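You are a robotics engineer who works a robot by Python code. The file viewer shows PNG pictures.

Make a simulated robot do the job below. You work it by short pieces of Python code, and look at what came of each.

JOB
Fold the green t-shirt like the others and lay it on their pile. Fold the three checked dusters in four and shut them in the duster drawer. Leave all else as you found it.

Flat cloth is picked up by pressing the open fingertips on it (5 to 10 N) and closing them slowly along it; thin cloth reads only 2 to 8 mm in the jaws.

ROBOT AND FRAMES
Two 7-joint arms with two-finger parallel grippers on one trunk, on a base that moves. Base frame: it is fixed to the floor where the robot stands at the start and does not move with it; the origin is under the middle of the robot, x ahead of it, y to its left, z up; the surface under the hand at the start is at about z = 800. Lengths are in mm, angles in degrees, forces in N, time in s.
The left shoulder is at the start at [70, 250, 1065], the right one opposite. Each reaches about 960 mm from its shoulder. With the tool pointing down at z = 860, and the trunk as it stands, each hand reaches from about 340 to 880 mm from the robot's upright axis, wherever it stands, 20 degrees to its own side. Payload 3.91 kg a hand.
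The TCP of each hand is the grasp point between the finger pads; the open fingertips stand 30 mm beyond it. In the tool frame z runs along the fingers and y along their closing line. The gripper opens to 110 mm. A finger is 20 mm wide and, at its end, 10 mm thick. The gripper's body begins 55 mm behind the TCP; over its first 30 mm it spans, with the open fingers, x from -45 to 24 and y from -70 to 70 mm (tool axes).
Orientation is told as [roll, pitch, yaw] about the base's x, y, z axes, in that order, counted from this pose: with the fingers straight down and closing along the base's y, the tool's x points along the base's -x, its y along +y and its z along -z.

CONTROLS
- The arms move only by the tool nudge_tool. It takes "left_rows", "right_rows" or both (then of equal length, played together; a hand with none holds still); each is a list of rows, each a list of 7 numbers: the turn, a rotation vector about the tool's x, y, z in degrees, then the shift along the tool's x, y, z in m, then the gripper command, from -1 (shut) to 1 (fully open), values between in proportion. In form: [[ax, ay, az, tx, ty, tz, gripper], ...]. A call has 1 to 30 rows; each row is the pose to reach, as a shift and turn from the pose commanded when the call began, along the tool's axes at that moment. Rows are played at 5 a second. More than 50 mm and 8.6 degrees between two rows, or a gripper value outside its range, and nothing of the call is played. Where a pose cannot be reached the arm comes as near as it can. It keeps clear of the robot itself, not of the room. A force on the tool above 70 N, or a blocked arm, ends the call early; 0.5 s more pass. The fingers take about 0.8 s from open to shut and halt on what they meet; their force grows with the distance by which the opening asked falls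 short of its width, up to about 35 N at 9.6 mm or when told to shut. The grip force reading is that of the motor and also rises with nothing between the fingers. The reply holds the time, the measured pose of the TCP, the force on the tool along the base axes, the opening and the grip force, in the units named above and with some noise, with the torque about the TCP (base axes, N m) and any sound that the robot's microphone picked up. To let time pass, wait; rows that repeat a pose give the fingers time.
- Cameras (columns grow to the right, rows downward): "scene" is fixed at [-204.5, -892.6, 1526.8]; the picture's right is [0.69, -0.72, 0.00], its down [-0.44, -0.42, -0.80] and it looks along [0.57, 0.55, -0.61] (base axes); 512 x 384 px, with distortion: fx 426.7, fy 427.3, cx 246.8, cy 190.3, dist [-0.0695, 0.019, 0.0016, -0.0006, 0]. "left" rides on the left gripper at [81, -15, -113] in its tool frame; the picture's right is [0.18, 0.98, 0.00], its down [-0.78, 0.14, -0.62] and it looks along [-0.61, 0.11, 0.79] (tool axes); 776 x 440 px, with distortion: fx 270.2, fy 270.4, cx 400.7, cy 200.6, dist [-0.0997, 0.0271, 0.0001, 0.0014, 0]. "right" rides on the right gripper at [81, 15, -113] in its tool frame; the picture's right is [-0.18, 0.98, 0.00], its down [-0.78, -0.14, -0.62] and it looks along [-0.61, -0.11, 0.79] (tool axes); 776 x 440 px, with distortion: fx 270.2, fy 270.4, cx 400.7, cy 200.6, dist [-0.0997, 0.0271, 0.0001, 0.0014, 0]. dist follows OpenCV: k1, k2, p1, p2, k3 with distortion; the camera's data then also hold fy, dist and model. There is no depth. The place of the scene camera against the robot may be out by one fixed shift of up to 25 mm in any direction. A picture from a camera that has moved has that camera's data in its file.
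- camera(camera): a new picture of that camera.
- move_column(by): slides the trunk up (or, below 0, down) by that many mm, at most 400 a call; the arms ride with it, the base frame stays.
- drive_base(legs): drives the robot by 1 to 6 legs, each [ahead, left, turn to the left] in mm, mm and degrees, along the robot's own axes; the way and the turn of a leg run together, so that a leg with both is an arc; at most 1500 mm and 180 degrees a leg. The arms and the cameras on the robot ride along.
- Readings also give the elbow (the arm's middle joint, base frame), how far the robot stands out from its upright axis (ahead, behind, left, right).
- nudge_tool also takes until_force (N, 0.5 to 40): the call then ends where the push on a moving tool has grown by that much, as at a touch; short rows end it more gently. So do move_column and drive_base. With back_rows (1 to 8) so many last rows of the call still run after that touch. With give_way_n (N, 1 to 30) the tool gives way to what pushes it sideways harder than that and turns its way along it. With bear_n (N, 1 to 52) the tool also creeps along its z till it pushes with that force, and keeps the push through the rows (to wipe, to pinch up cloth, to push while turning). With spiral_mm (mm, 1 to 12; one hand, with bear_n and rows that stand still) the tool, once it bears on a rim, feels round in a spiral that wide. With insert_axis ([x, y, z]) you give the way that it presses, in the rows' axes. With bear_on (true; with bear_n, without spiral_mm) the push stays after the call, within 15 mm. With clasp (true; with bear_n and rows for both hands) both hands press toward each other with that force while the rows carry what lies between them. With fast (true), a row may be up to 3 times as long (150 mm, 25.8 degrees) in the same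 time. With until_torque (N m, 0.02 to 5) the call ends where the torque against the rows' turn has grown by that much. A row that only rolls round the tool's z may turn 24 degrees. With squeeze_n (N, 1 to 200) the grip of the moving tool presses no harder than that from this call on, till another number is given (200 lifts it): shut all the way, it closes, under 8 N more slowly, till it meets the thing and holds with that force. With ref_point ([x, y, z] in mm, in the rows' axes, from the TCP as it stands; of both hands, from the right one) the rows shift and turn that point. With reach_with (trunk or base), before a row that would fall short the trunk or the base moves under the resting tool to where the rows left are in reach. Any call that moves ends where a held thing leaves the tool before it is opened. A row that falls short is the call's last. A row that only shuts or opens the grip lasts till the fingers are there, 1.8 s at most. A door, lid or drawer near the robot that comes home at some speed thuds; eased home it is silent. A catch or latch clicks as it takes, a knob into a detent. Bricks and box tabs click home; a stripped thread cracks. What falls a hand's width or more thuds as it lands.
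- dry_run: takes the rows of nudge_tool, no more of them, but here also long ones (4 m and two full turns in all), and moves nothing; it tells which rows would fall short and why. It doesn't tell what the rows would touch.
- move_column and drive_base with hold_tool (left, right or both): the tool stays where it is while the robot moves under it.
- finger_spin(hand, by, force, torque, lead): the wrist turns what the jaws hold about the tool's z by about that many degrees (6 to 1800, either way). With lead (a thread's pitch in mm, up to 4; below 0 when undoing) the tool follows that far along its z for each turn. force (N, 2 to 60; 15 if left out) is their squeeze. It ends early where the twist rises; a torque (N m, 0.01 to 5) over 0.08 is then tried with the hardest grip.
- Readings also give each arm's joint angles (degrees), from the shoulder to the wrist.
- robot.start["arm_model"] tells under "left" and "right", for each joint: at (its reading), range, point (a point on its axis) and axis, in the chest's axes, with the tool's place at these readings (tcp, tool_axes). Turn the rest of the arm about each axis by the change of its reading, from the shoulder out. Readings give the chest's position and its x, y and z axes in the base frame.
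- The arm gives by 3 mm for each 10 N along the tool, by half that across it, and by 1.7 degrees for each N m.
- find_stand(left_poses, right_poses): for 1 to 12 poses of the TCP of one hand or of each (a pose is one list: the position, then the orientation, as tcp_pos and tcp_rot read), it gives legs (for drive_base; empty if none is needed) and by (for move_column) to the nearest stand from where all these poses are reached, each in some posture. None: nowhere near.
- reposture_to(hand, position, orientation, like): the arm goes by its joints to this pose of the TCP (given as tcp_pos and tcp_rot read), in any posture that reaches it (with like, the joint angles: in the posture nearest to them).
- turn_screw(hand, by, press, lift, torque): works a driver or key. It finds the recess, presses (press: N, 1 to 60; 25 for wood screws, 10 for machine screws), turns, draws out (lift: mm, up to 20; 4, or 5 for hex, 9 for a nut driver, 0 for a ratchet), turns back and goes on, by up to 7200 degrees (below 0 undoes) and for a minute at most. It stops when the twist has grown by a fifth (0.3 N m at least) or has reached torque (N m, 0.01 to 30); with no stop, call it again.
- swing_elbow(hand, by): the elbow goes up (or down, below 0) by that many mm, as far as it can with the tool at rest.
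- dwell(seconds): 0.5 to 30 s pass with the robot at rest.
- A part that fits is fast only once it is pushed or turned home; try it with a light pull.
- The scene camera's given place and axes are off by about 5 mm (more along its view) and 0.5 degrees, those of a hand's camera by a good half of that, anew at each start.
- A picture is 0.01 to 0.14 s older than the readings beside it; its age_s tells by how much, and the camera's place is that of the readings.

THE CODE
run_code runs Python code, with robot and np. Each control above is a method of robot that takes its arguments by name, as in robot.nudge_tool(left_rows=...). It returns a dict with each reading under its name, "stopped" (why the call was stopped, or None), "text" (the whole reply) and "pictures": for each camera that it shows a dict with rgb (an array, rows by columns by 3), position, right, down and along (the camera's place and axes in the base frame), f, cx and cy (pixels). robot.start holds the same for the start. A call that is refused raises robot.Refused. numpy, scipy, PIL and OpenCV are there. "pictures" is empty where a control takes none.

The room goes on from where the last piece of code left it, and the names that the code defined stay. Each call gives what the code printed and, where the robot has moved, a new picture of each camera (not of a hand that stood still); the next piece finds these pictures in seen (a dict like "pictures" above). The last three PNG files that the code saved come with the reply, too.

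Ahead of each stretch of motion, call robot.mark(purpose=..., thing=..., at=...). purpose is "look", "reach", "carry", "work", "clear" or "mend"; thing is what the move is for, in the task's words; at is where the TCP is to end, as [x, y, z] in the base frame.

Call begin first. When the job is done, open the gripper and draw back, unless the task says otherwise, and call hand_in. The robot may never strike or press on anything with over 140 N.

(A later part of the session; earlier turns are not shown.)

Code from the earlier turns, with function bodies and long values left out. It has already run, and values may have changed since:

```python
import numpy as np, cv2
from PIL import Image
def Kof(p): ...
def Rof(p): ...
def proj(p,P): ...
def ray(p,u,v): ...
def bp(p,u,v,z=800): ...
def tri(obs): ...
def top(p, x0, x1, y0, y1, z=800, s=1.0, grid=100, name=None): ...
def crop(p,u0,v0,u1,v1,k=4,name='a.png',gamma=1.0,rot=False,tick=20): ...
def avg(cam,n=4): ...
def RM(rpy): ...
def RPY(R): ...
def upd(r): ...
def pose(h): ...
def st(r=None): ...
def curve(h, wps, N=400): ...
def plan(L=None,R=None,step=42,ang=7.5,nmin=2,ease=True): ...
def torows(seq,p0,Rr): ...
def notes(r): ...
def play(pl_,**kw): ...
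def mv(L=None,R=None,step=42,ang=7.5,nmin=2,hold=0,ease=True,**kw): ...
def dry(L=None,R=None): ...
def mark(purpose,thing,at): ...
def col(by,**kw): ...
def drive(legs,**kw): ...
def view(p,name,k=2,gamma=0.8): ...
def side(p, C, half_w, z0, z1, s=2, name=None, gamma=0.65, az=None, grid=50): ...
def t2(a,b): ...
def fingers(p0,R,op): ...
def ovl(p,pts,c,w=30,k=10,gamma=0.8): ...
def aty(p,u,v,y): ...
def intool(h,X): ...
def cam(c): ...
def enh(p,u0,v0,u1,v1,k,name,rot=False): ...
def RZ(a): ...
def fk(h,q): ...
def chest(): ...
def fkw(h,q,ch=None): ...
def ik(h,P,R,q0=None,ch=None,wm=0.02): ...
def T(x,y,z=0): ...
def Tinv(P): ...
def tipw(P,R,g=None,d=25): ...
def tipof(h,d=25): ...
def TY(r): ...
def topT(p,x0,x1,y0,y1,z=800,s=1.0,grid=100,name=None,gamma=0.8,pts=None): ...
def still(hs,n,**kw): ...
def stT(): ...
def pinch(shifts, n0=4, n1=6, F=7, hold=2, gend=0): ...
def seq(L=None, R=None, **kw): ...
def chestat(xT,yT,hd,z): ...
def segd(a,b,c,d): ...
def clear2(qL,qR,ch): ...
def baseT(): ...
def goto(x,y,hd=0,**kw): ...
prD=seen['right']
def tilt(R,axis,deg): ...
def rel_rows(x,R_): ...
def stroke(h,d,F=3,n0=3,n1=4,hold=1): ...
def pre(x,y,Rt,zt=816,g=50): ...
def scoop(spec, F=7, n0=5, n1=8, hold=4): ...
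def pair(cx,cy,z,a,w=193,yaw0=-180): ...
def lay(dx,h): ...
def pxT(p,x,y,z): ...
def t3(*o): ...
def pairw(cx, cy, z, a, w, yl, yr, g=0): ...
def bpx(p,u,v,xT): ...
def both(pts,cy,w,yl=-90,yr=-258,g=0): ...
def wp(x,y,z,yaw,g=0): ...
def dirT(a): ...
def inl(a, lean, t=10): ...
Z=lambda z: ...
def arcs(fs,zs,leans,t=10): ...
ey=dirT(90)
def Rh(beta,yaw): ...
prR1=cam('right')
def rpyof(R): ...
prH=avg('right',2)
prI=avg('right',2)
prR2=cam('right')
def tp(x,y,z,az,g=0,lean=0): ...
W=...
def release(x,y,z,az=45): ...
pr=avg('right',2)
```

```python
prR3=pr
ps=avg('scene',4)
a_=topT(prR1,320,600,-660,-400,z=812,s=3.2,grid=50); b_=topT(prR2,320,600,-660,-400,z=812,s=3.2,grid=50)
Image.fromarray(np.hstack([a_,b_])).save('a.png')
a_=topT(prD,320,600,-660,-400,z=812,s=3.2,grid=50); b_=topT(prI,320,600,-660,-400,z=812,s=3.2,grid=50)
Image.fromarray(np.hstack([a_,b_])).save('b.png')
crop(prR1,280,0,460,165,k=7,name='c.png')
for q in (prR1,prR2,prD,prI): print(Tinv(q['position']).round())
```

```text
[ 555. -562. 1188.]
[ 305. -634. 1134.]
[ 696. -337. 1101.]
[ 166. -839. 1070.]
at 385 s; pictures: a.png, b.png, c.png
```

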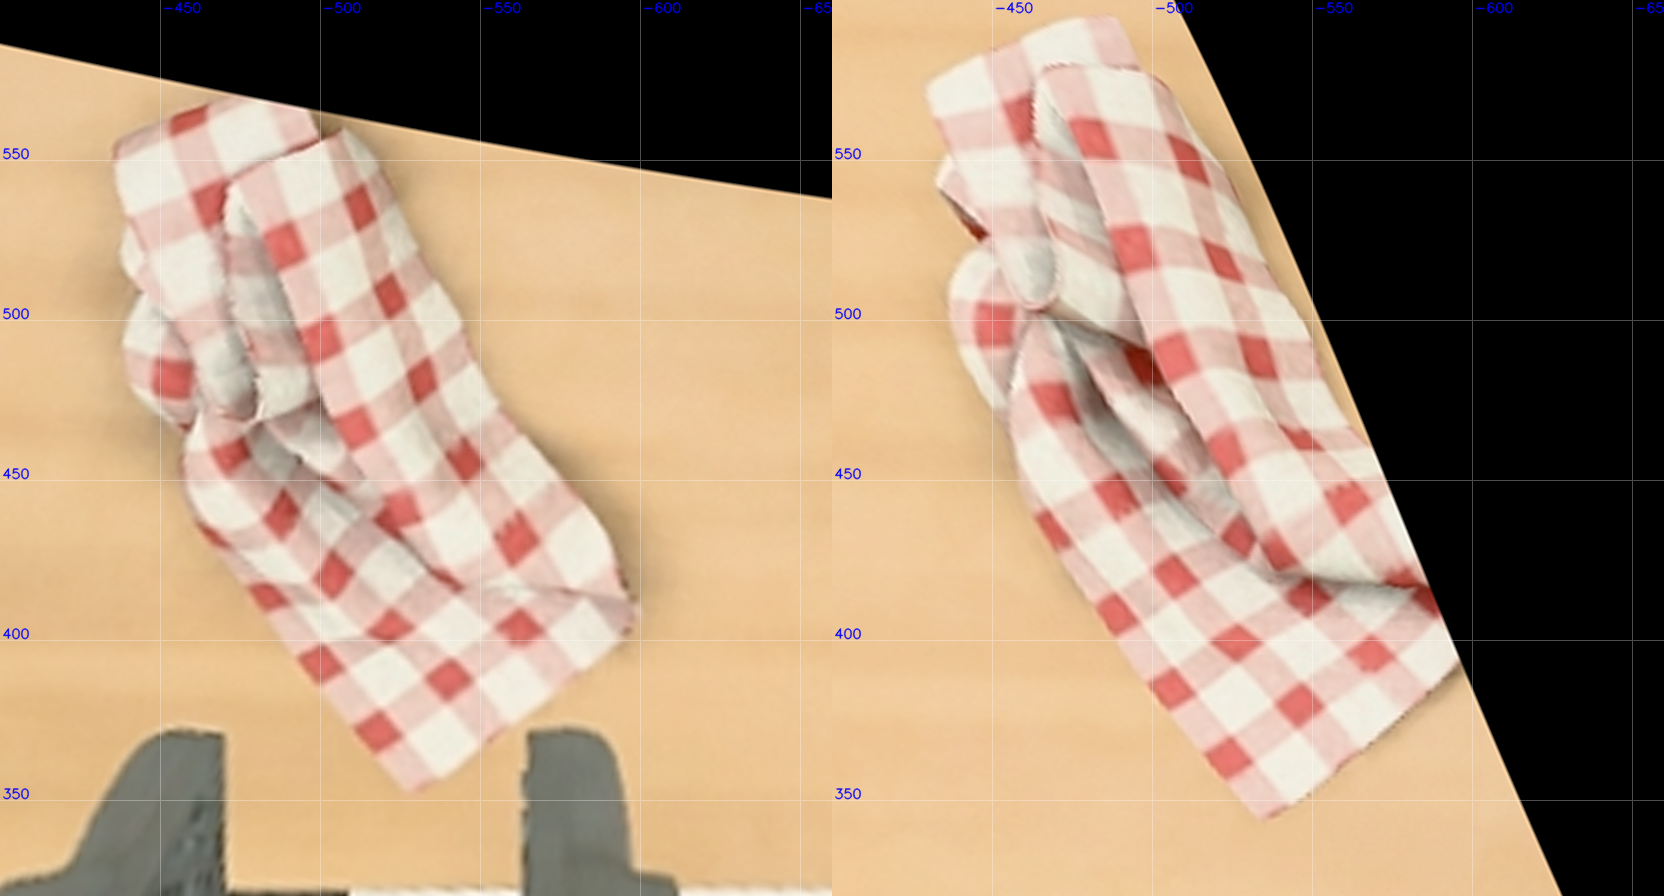

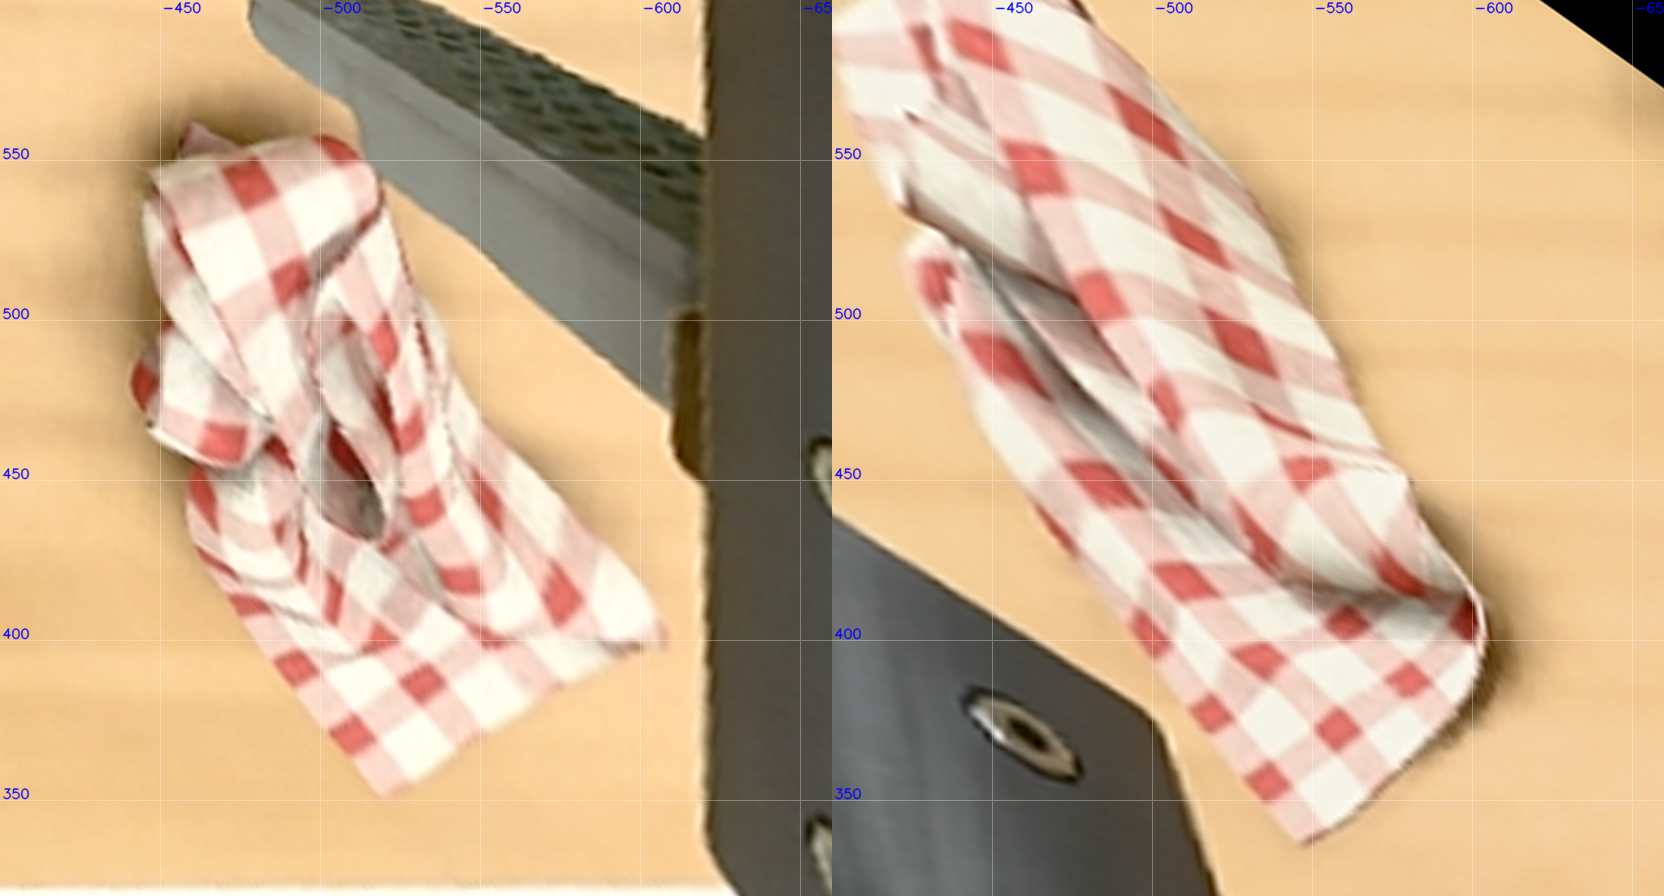

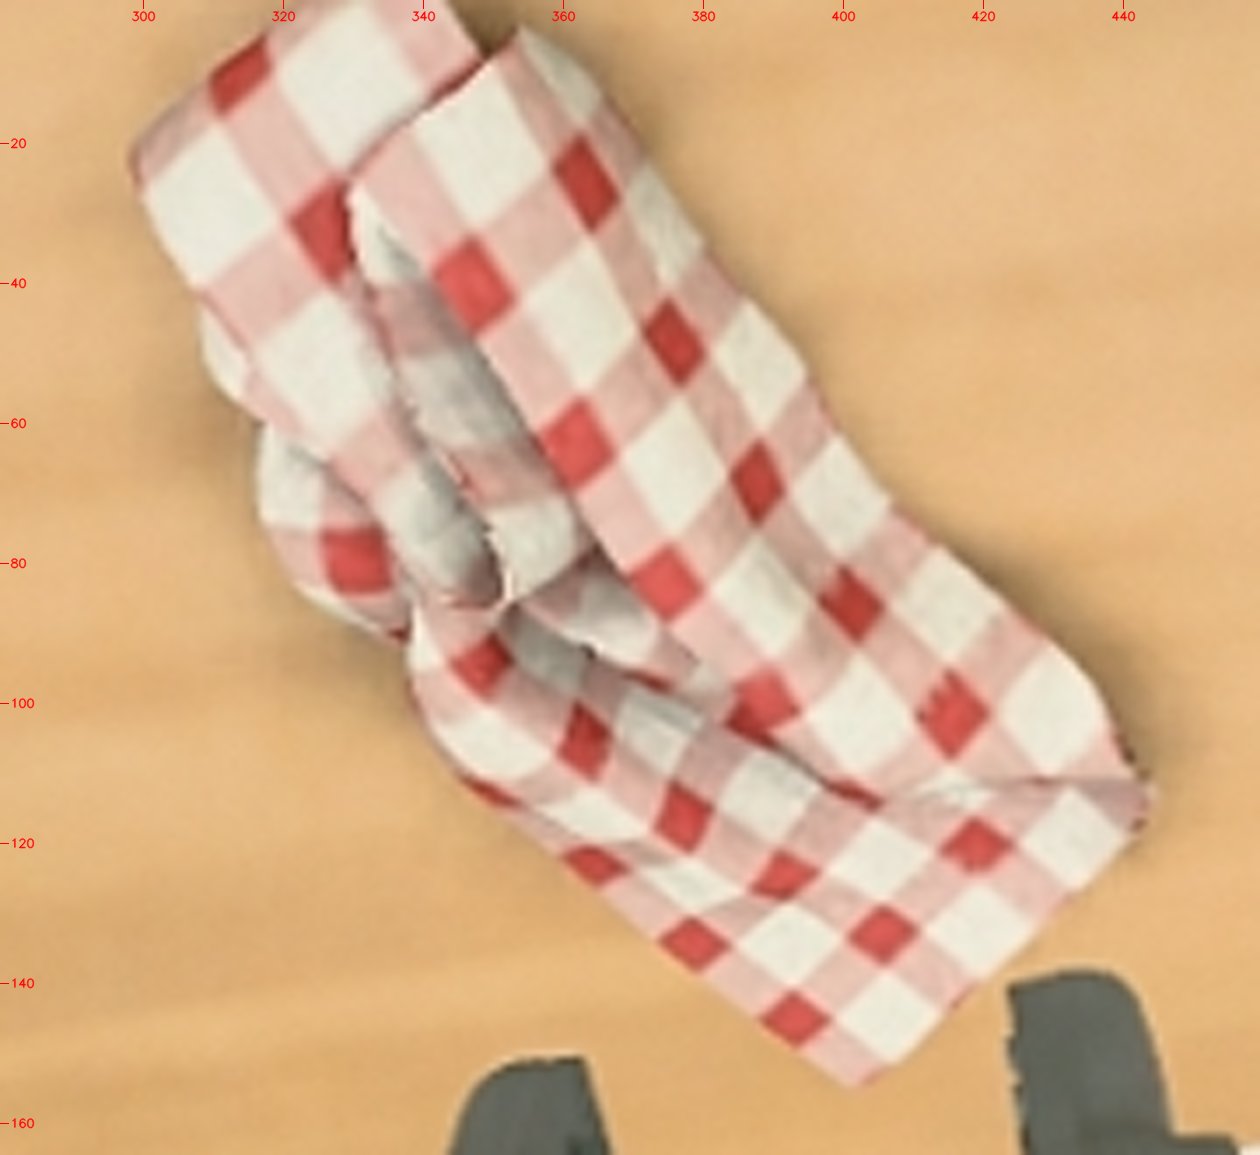

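```python
def around(p,x,y,z,hw=55,hh=45,k=7,gamma=1.0,rot=False):
    u0,v0=pxT(p,x,y,z); H,W_=p['rgb'].shape[:2]
    u0=int(np.clip(u0-hw,0,W_-2*hw)); v0=int(np.clip(v0-hh,0,H-2*hh))
    return crop(p,u0,v0,u0+2*hw,v0+2*hh,k=k,name=None,gamma=gamma,rot=rot,tick=10 if k>=7 else 20)
ims=[around(q,540,-495,820) for q in (prR2,prR3,prD,prH)]
Image.fromarray(np.vstack([np.hstack(ims[:2]),np.hstack(ims[2:])])).save('a.png')
crop(ps,290,210,370,300,k=11,name='b.png',tick=10)
for q in (prR2,prR3,prD,prH,ps): print(Tinv(q['position']).round(),[pxT(q,*Tinv(bp(prR1,354,4,z))).round() for z in (805,820,835)])
print([Tinv(bp(prR1,354,4,z)).round() for z in (805,820,835)])
```

```text
[ 305. -634. 1134.] [array([139.,  21.]), array([127.,  20.]), array([113.,  18.])]
[ 230. -850. 1073.] [array([ 13., 152.]), array([ -7., 156.]), array([-32., 161.])]
[ 696. -337. 1101.] [array([322., 175.]), array([320., 183.]), array([317., 191.])]
[  69. -702.  914.] [array([319., 144.]), array([311., 146.]), array([303., 149.])]
[-129. -907. 1527.] [array([351., 238.]), array([353., 234.]), array([354., 230.])]
[array([ 559., -506.,  805.]), array([ 559., -508.,  820.]), array([ 559., -511.,  835.])]
at 385 s; pictures: a.png, b.png
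```

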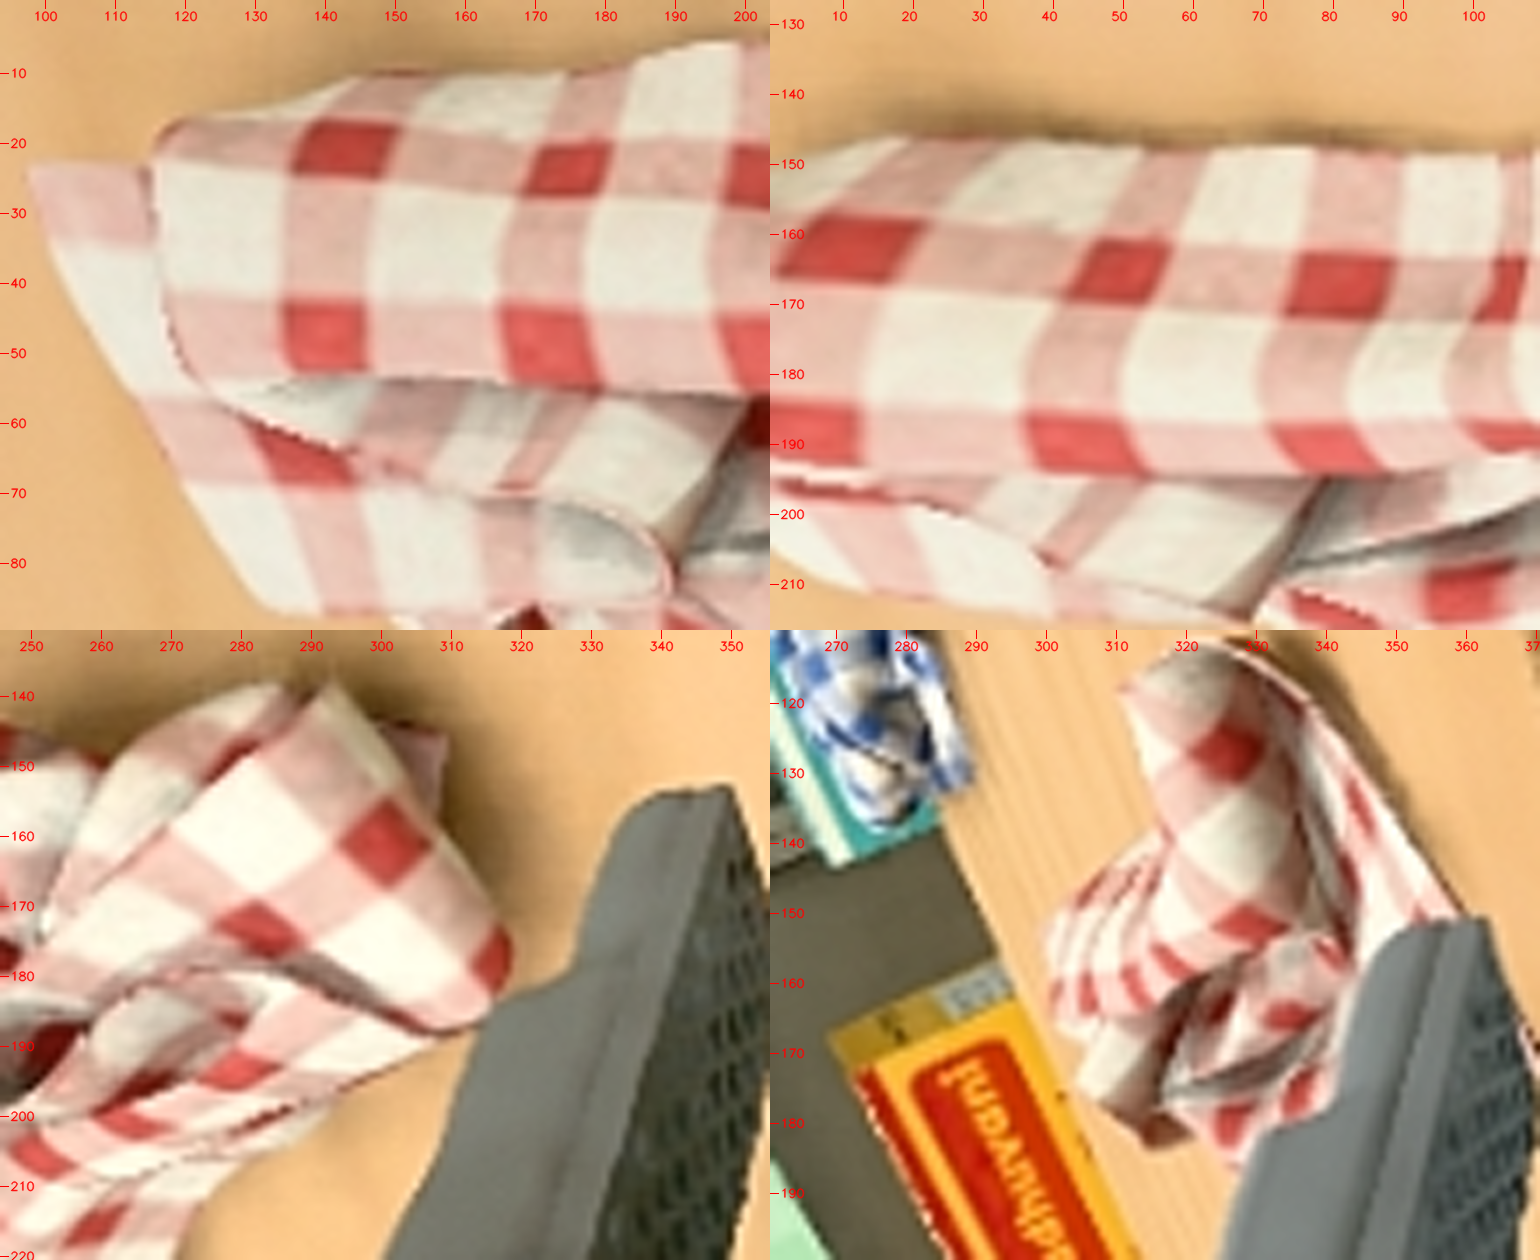

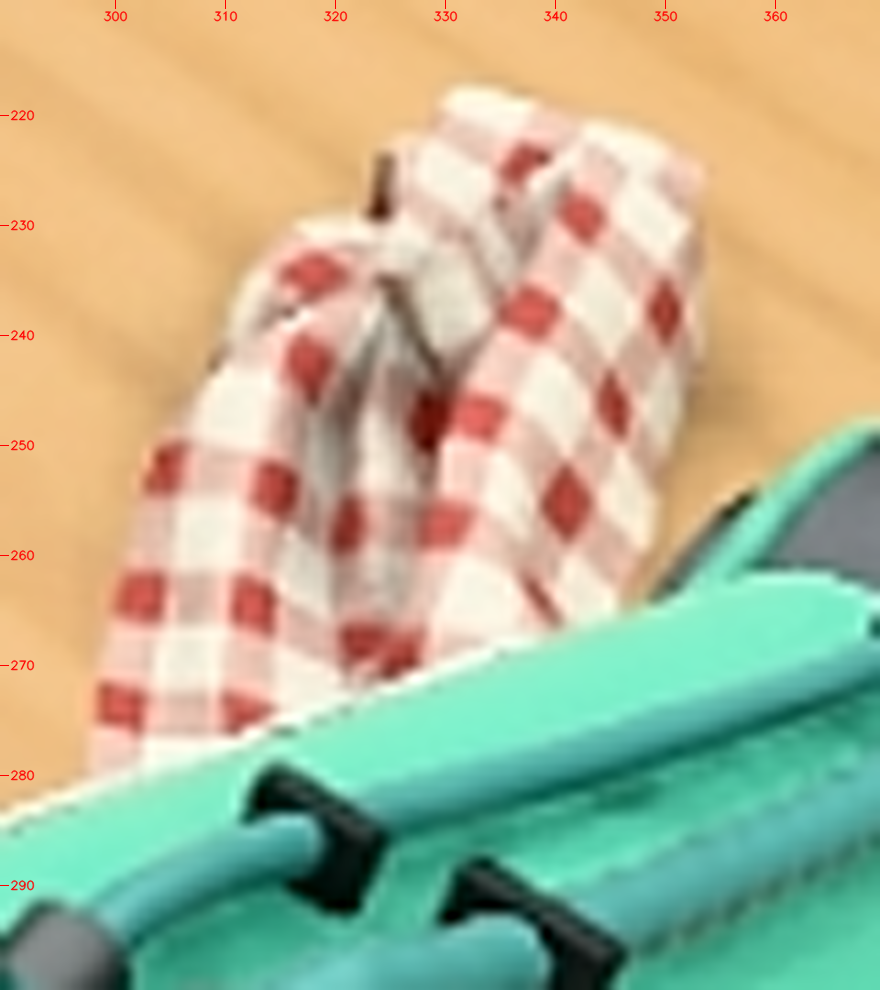

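```python
mark('reach','red checked duster',T(450,-520,835))
r=goto(-110,-400)
A=T(347,-528,0); gA=A+dirT(-53)*20+dirT(37)*10
Lw=[(T(350,-420,985),TY([0,0,-35]),40),tipw(gA+Z(865),TY([0,0,-53]),38,30)]
Rw=[(T(400,-760,1020),TY([0,0,165]),40),tipw(T(548,-512,895),TY([0,0,200]),36,30)]
dry(Lw,Rw)
q1=ik('left',Lw[-1][0],Lw[-1][1]); q2=ik('right',Rw[-1][0],Rw[-1][1],q0=[70,30,-90,90,80,-80,-140]); print(q1,q2,clear2(q1[0],q2[0],None))
```

```text
base T [-110.6 -397.9    0.1]
every row is in reach
(array([ 69.,  -0., -93.,  86.,  70., -85.,  34.]), 0.0, 0.0, array([ 315., -198., 1123.])) (array([  78.,   24.,  -93.,   78.,   81.,  -80., -145.]), 0.0, 0.0, array([ 254., -821., 1184.])) 137
at 388 s; pictures: scene, right, left
```

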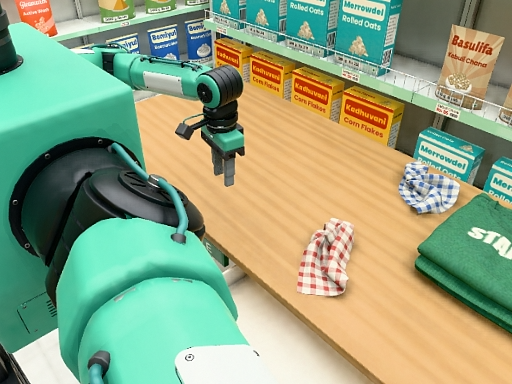

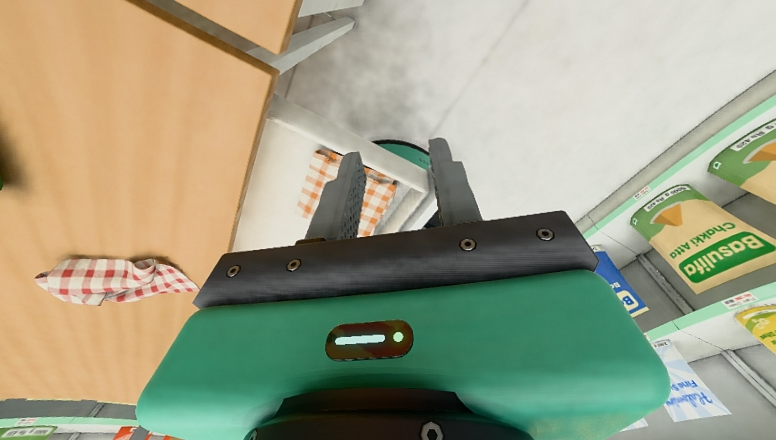

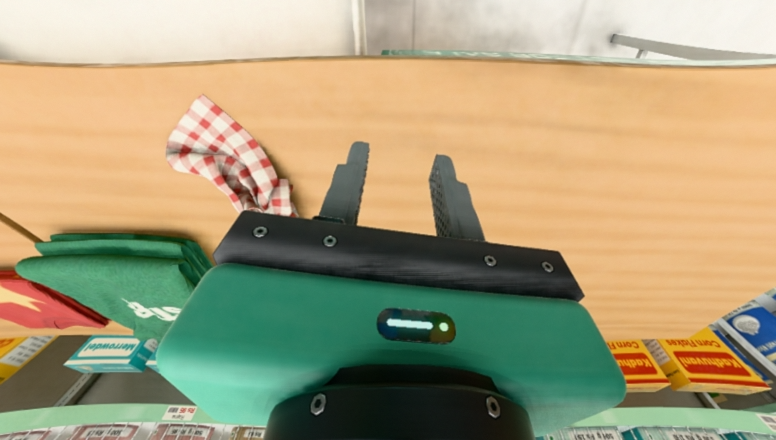

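```python
prR4=seen['right']; plR4=seen['left']; psR=avg('scene',4)
r=mv(Lw,Rw); stT()
pl=avg('left',2); pr=avg('right',3)
crop(pr,310,40,500,230,k=6,name='a.png')
a_=topT(pl,300,460,-620,-440,z=802,s=4.5,grid=20); b_=topT(pr,470,630,-590,-410,z=815,s=4.5,grid=20)
Image.fromarray(np.hstack([a_,b_])).save('b.png')
crop(prR4,25,240,205,320,k=8,name='c.png',tick=10)
```

```text
> left joints allow a turn about the tool's z of: [210.0, -160.0]
  > right joints allow a turn about the tool's z of: [310.0, -20.0]
L T [ 368.8 -536.9  893.6] [0.0, 0.1, -58.0] F [-0.4, -0.3, 0.3] op 37.9 0.0 q [66, 0, -90, 87, 66, -88, 34]
R T [ 548.3 -511.4  924.9] [0.5, -0.2, -164.8] F [-0.1, 1.1, 0.2] op 36.8 0.1 q [68, 24, -78, 79, 70, -89, -147]
at 392 s; pictures: scene, right, left, a.png, b.png, c.png
```

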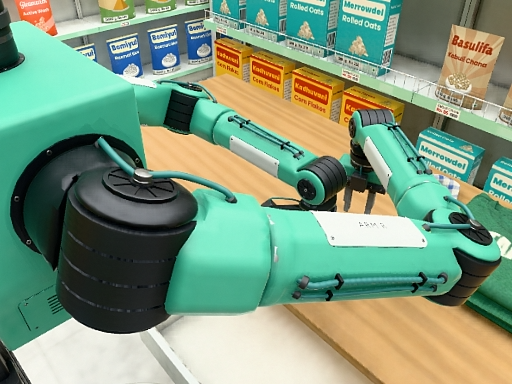

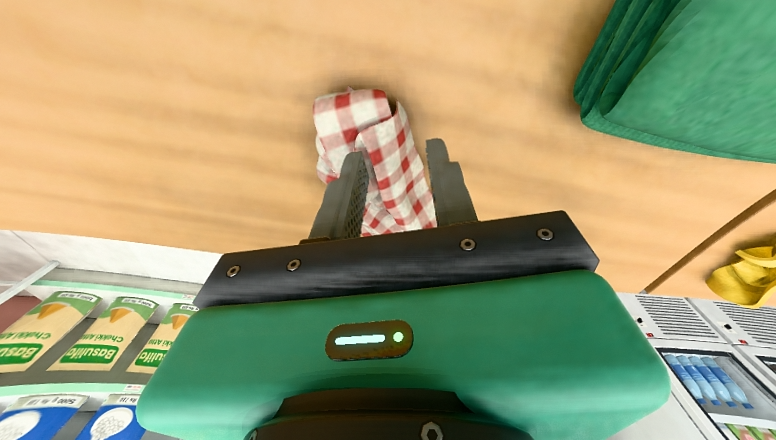

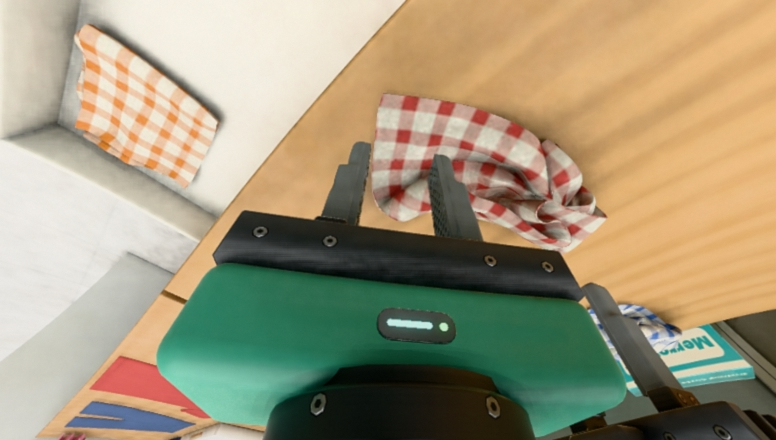

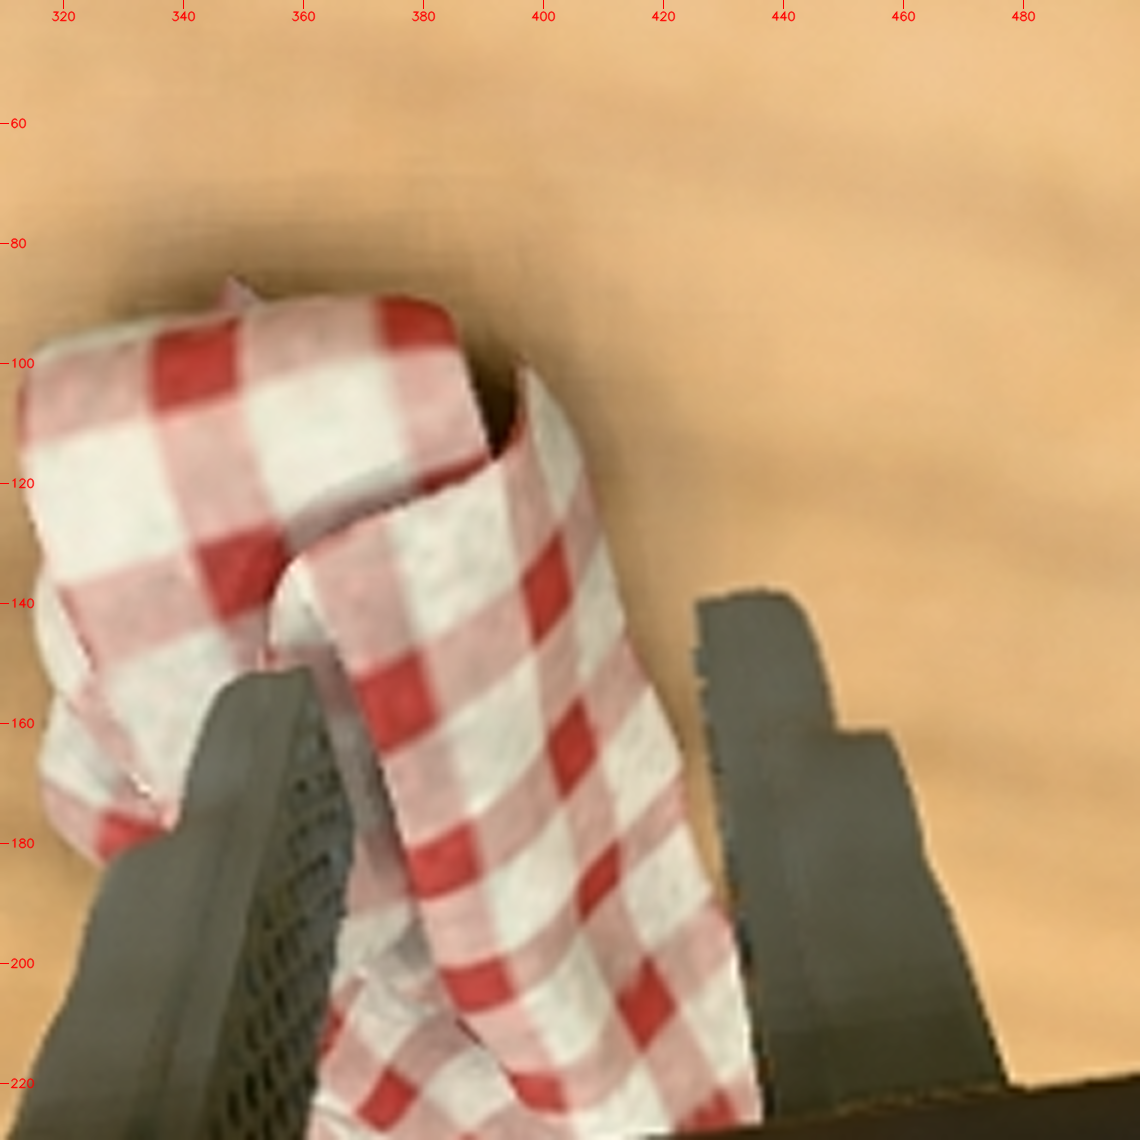

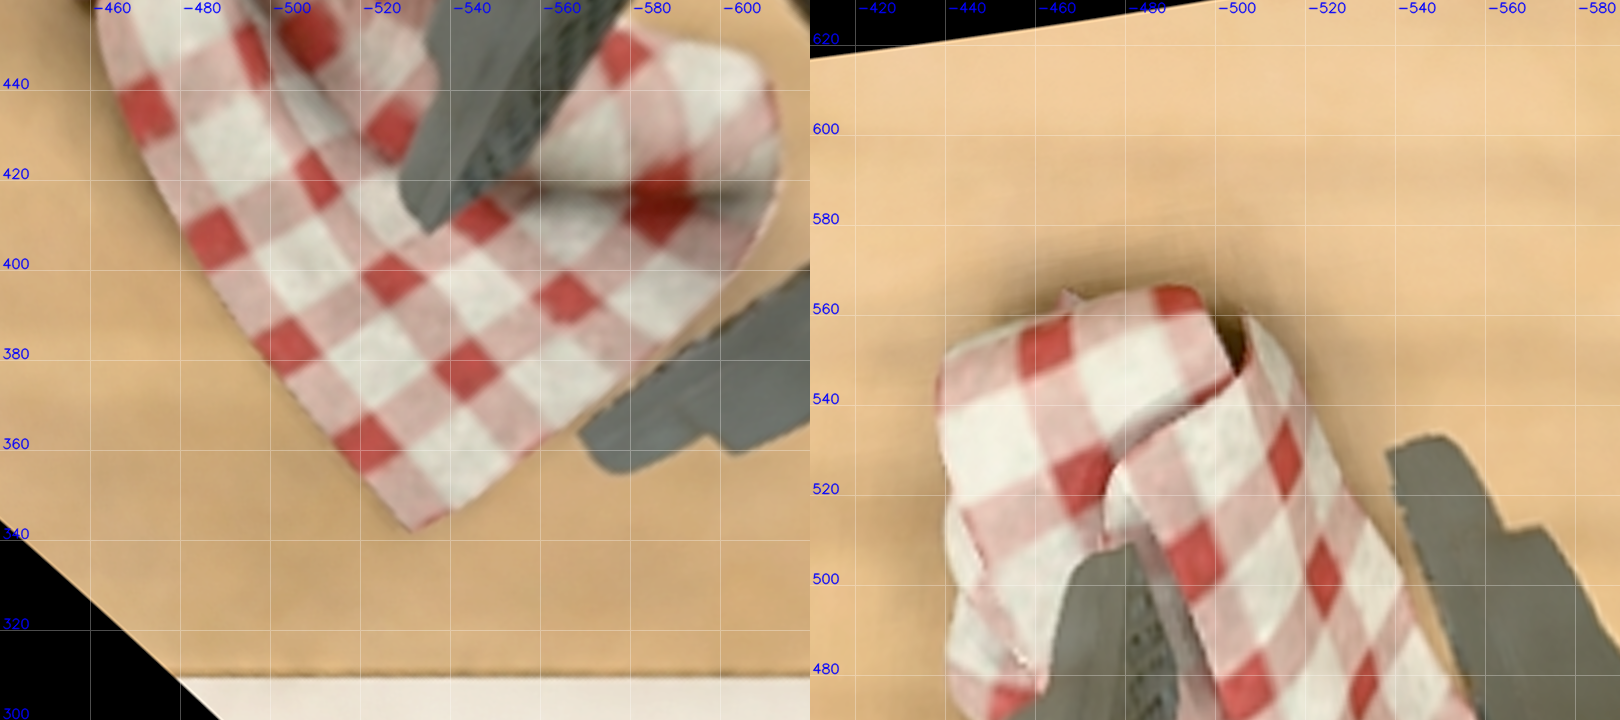

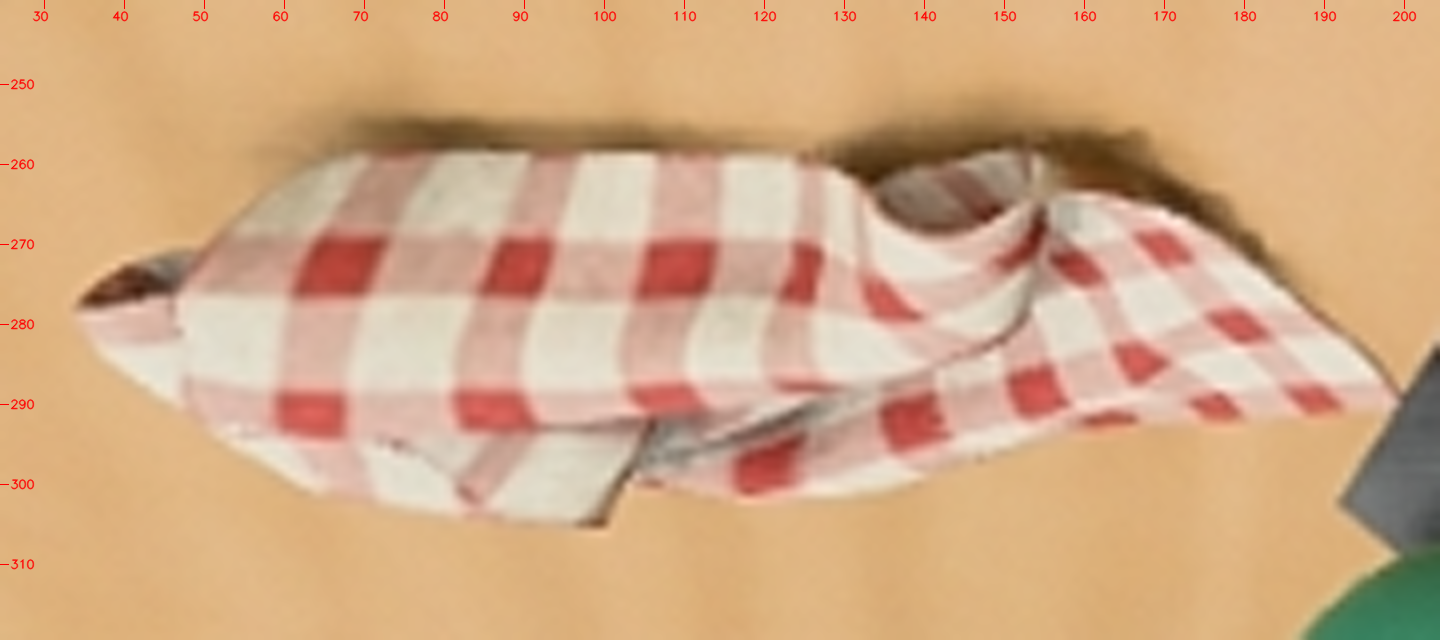

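```python
print('red1'); t3((pr,401,137),(prR4,66.5,273),(prR1,363,26),(prR2,143.5,21))
print('red2'); t3((pr,405,164),(prR4,89,273),(prR1,375.5,48),(prR2,175,24))
print('red row2'); t3((pr,375.5,156),(prR4,63.5,291),(prR1,347,40),(prR2,141.5,47.5))
print('B'); t3((pr,397,99),(prR1,354,4)); 
print('bend end'); t3((pr,394,117),(prR2,115.5,23),(prR4,46.5,277))
print('foot'); t3((pr,408,122),(prR4,74,258.5),(prR2,150,9.5))
print('loop'); t3((pr,385,97),(prR4,34.5,277.5),(prR2,97.5,22.5))
print([Tinv(bp(pl,u_,v_,802)).round() for u_,v_ in ((384,94),(372,170))])
```

```text
red1
[ 536. -516.  828.] [2.2, 2.0, 1.7, 1.9]
red2
[ 510. -524.  823.] [2.6, 1.9, 1.4, 1.9]
red row2
[ 527. -497.  848.] [2.7, 2.1, 1.4, 1.9]
B
[ 559. -507.  809.] [0.1, 0.1]
bend end
[ 556. -507.  836.] [2.2, 1.1, 1.6]
foot
[ 544. -523.  807.] [4.2, 2.6, 2.1]
loop
[ 570. -499.  837.] [3.1, 1.4, 2.2]
[array([ 343., -531.,  802.]), array([ 383., -586.,  802.])]
at 392 s; pictures: none, as the robot has not moved
```

```python
A=T(343,-531,0); gA=A+dirT(-54)*19+dirT(36)*11
nB=dirT(112); wB=dirT(22)
RB=tilt(TY([0,0,202]),wB,4.5); gB=T(552,-530,0)
RA=RM(TY([0,0,-54]))
r=mv([tipw(gA+Z(835),RA,38,30),tipw(gA+Z(808),RA,38,30)],[tipw(gB+Z(858),RB,40,30),tipw(gB+Z(812),RB,40,30)],step=22); stT()
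pl=avg('left',2); pr=avg('right',2)
a_=crop(pl,300,70,500,230,k=4,name=None); b_=crop(pr,290,70,490,230,k=4,name=None)
Image.fromarray(np.hstack([a_,b_])).save('a.png')
```

```text
> left joints allow a turn about the tool's z of: [210.0, -160.0]
  > right joints allow a turn about the tool's z of: [350.0, -10.0]
L T [ 361.  -539.2  838.9] [0.1, -0.4, -58.6] F [0.5, 0.7, -0.5] op 37.9 0.1 q [63, -1, -94, 83, 63, -84, 32]
R T [ 552.9 -531.7  840.6] [-4.9, 0.3, -162.8] F [-0.3, -0.5, 0.7] op 39.6 0.1 q [62, 25, -79, 72, 71, -79, -156]
at 394 s; pictures: scene, right, left, a.png
```

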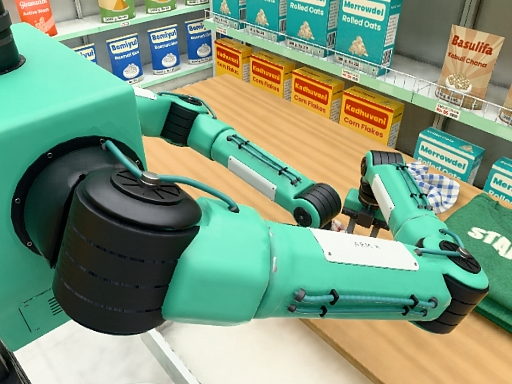

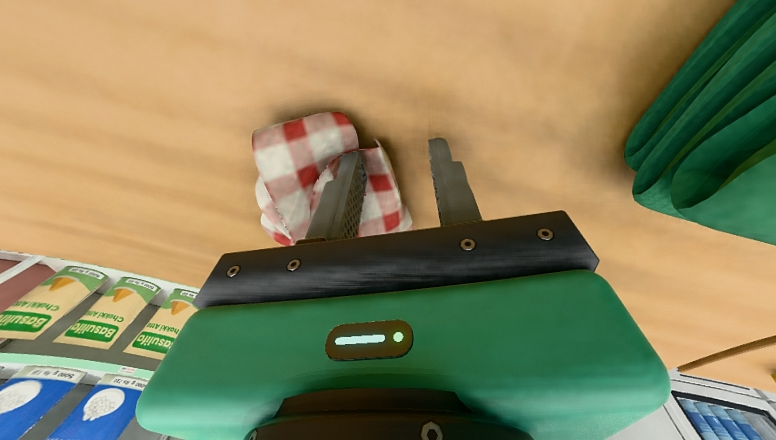

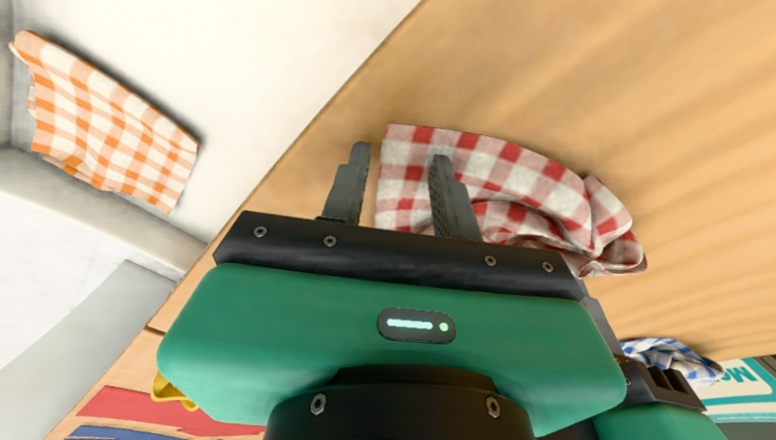

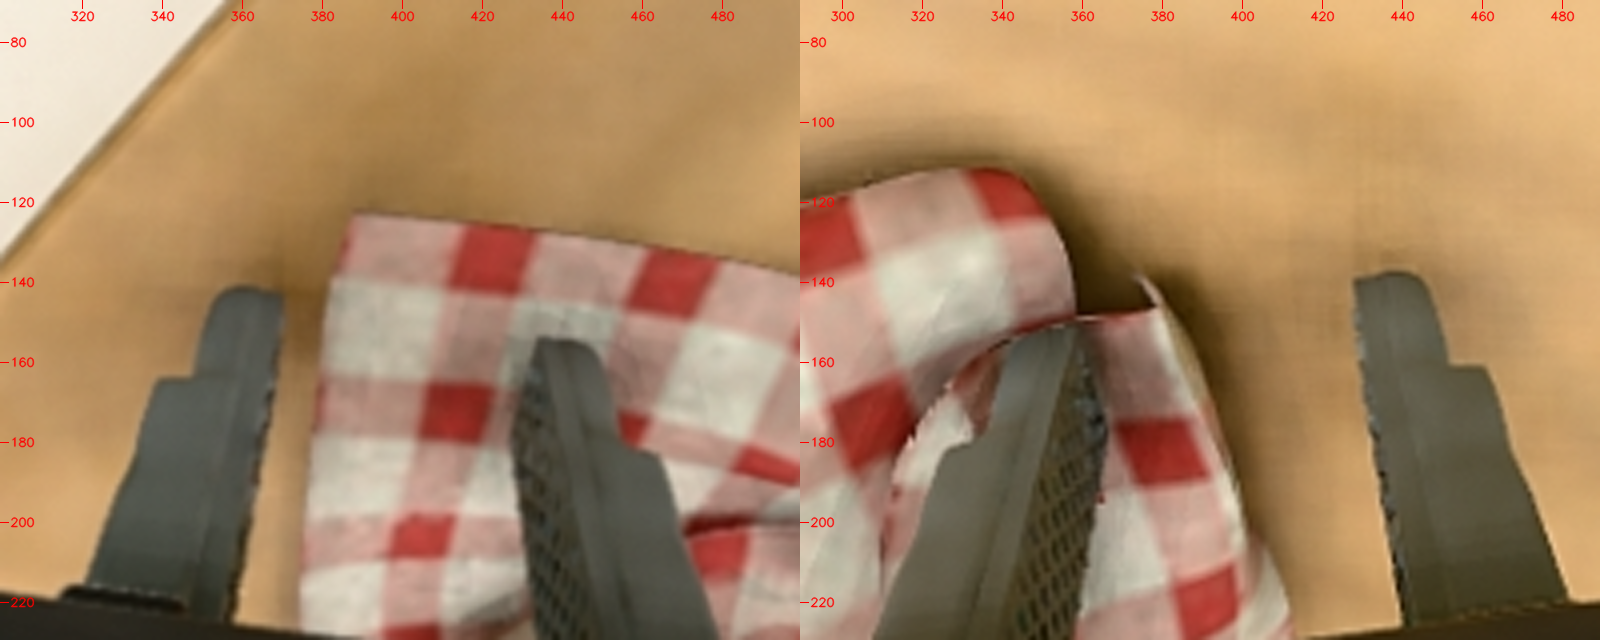

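```python
r=scoop({'left':(dirT(-54),0.5,dirT(36)*9),'right':(wB,3.5,nB*17)},F=7,n0=4,n1=7,hold=4); stT()
tL=tipof('left',30); tR=tipof('right',30)
mark('carry','red checked duster',T(400,-400,1130))
r=mv([tipw(tL+Z(60),RA,0,30)],[tipw(tR+Z(70)-nB*10,TY([0,0,195]),0,30)],step=30); stT()
pl=avg('left',2); pr=avg('right',2)
a_=crop(pl,300,50,600,260,k=3,name=None); b_=crop(pr,250,50,550,260,k=3,name=None)
Image.fromarray(np.hstack([a_,b_])).save('a.png')
```

```text
> left joints allow a turn about the tool's z of: [210.0, -160.0]
  > right joints allow a turn about the tool's z of: [350.0, 0.0]
L T [ 367.  -537.6  830.8] [2.1, -0.1, -58.7] F [-1.5, -0.8, 7.5] op 2.6 34.7 q [63, -1, -95, 82, 62, -84, 32]
R T [ 549.8 -522.6  832.4] [-17.4, 0.0, -163.0] F [2.0, -4.6, 4.8] op 2.2 34.2 q [59, 25, -73, 68, 80, -77, -164]
  > left joints allow a turn about the tool's z of: [210.0, -160.0]
  > right joints allow a turn about the tool's z of: [320.0, -30.0]
L T [ 367.7 -534.8  888.9] [0.1, 0.0, -58.5] F [0.1, -0.4, -0.2] op 2.6 35.4 q [66, 0, -90, 86, 66, -88, 33]
R T [ 548.9 -522.4  901.7] [-0.6, 0.3, -169.7] F [0.5, -0.5, 0.0] op 2.2 34.7 q [66, 25, -78, 78, 69, -87, -144]
at 399 s; pictures: scene, right, left, a.png
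```

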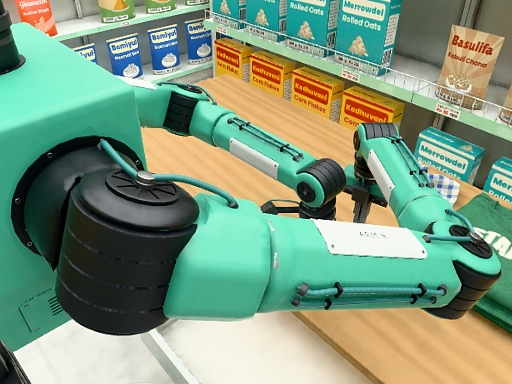

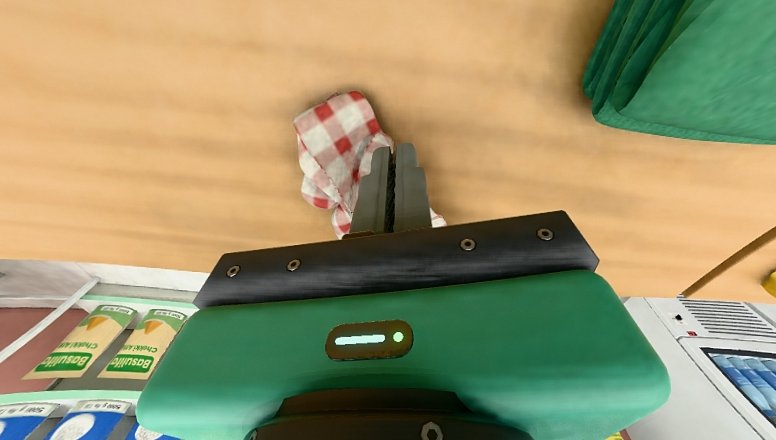

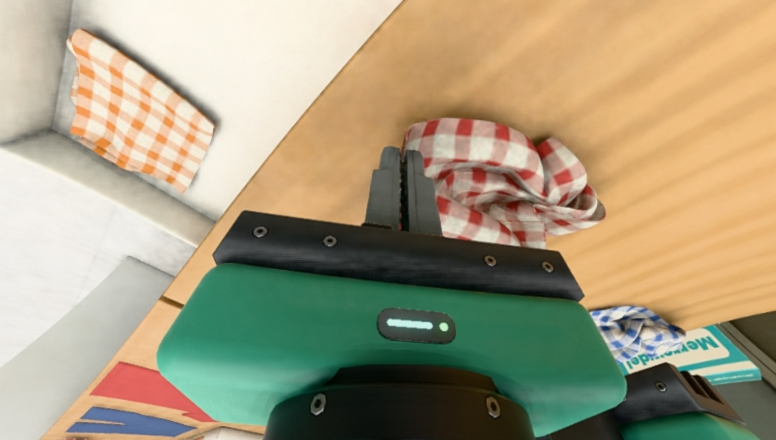

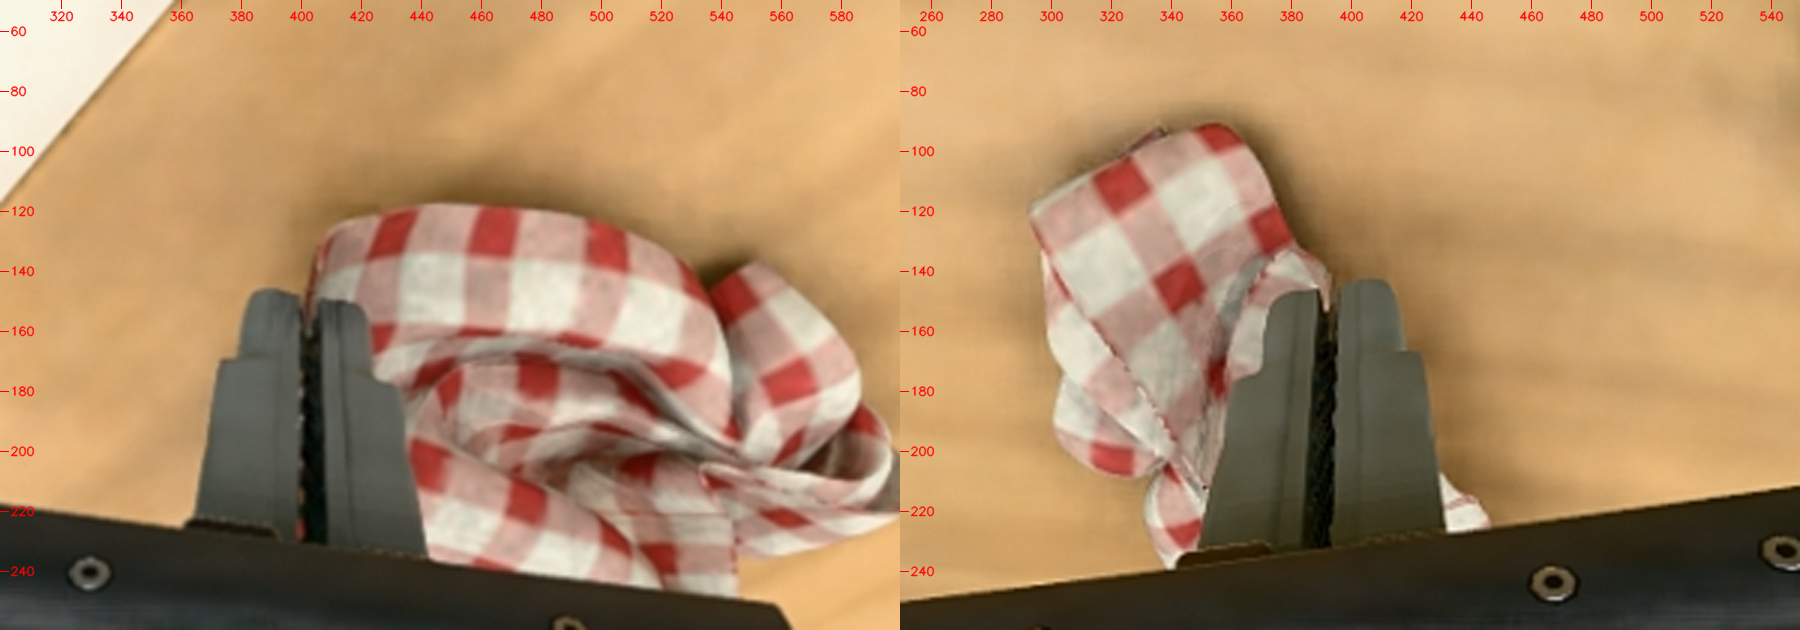

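```python
W=[pairw(445,-510,1020,160,200,-65,170),pairw(415,-455,1130,120,225,-80,125),pairw(385,-400,1190,90,245,-90,90)]
dry([w[0] for w in W],[w[1] for w in W])
r=mv([w[0] for w in W],[w[1] for w in W]); stT()
pL,RLc=pose('left'); pR,RRc=pose('right')
r=seq([(pL+T(0,3*i,0),RLc,0) for i in range(1,6)],[(pR+T(0,-3*i,0),RRc,0) for i in range(1,6)],until_force=2.5)
print(np.linalg.norm(pose('left')[0]-pose('right')[0])); stT()
ps=avg('scene',2); pl=cam('left');pr=cam('right')
a_=crop(pl,330,40,470,230,k=5,name=None); b_=crop(pr,330,40,470,230,k=5,name=None)
Image.fromarray(np.hstack([a_,b_])).save('b.png'); crop(ps,200,60,380,300,k=4,name='a.png')
```

```text
every row is in reach
  > left joints allow a turn about the tool's z of: [160.0, -190.0]
  > right joints allow a turn about the tool's z of: [190.0, -160.0]
L T [ 384.8 -277.9 1189.8] [0.1, -0.1, -94.9] F [-0.2, -0.5, 1.1] op 2.6 35.1 q [96, 37, -79, 114, 100, -101, -12]
R T [ 385.6 -520.7 1191.3] [0.2, 0.3, 85.0] F [-0.4, 0.0, 0.3] op 2.3 34.2 q [98, 37, -80, 113, 101, -101, -11]
  > left joints allow a turn about the tool's z of: [160.0, -190.0]
  > right joints allow a turn about the tool's z of: [190.0, -160.0]
  > stopped in row 5 (left hand): the force on the tool changed by as much as was asked; the commanded pose now lies on the row's line, as far along as the tool got
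STOPPED stopped in row 5 (left hand): the force on the tool changed by as much as was asked; the commanded pose now lies on the row's line, as far along as the tool got
266.6804267283222
L T [ 386.  -265.4 1189.1] [0.1, -0.2, -94.9] F [-0.1, -2.6, 0.3] op 2.6 35.0 q [96, 38, -78, 114, 100, -102, -13]
R T [ 386.7 -532.1 1190.6] [0.2, 0.2, 85.0] F [0.5, 1.6, 0.0] op 2.3 34.3 q [97, 38, -80, 114, 101, -101, -13]
at 406 s; pictures: scene, right, left, b.png, a.png
```

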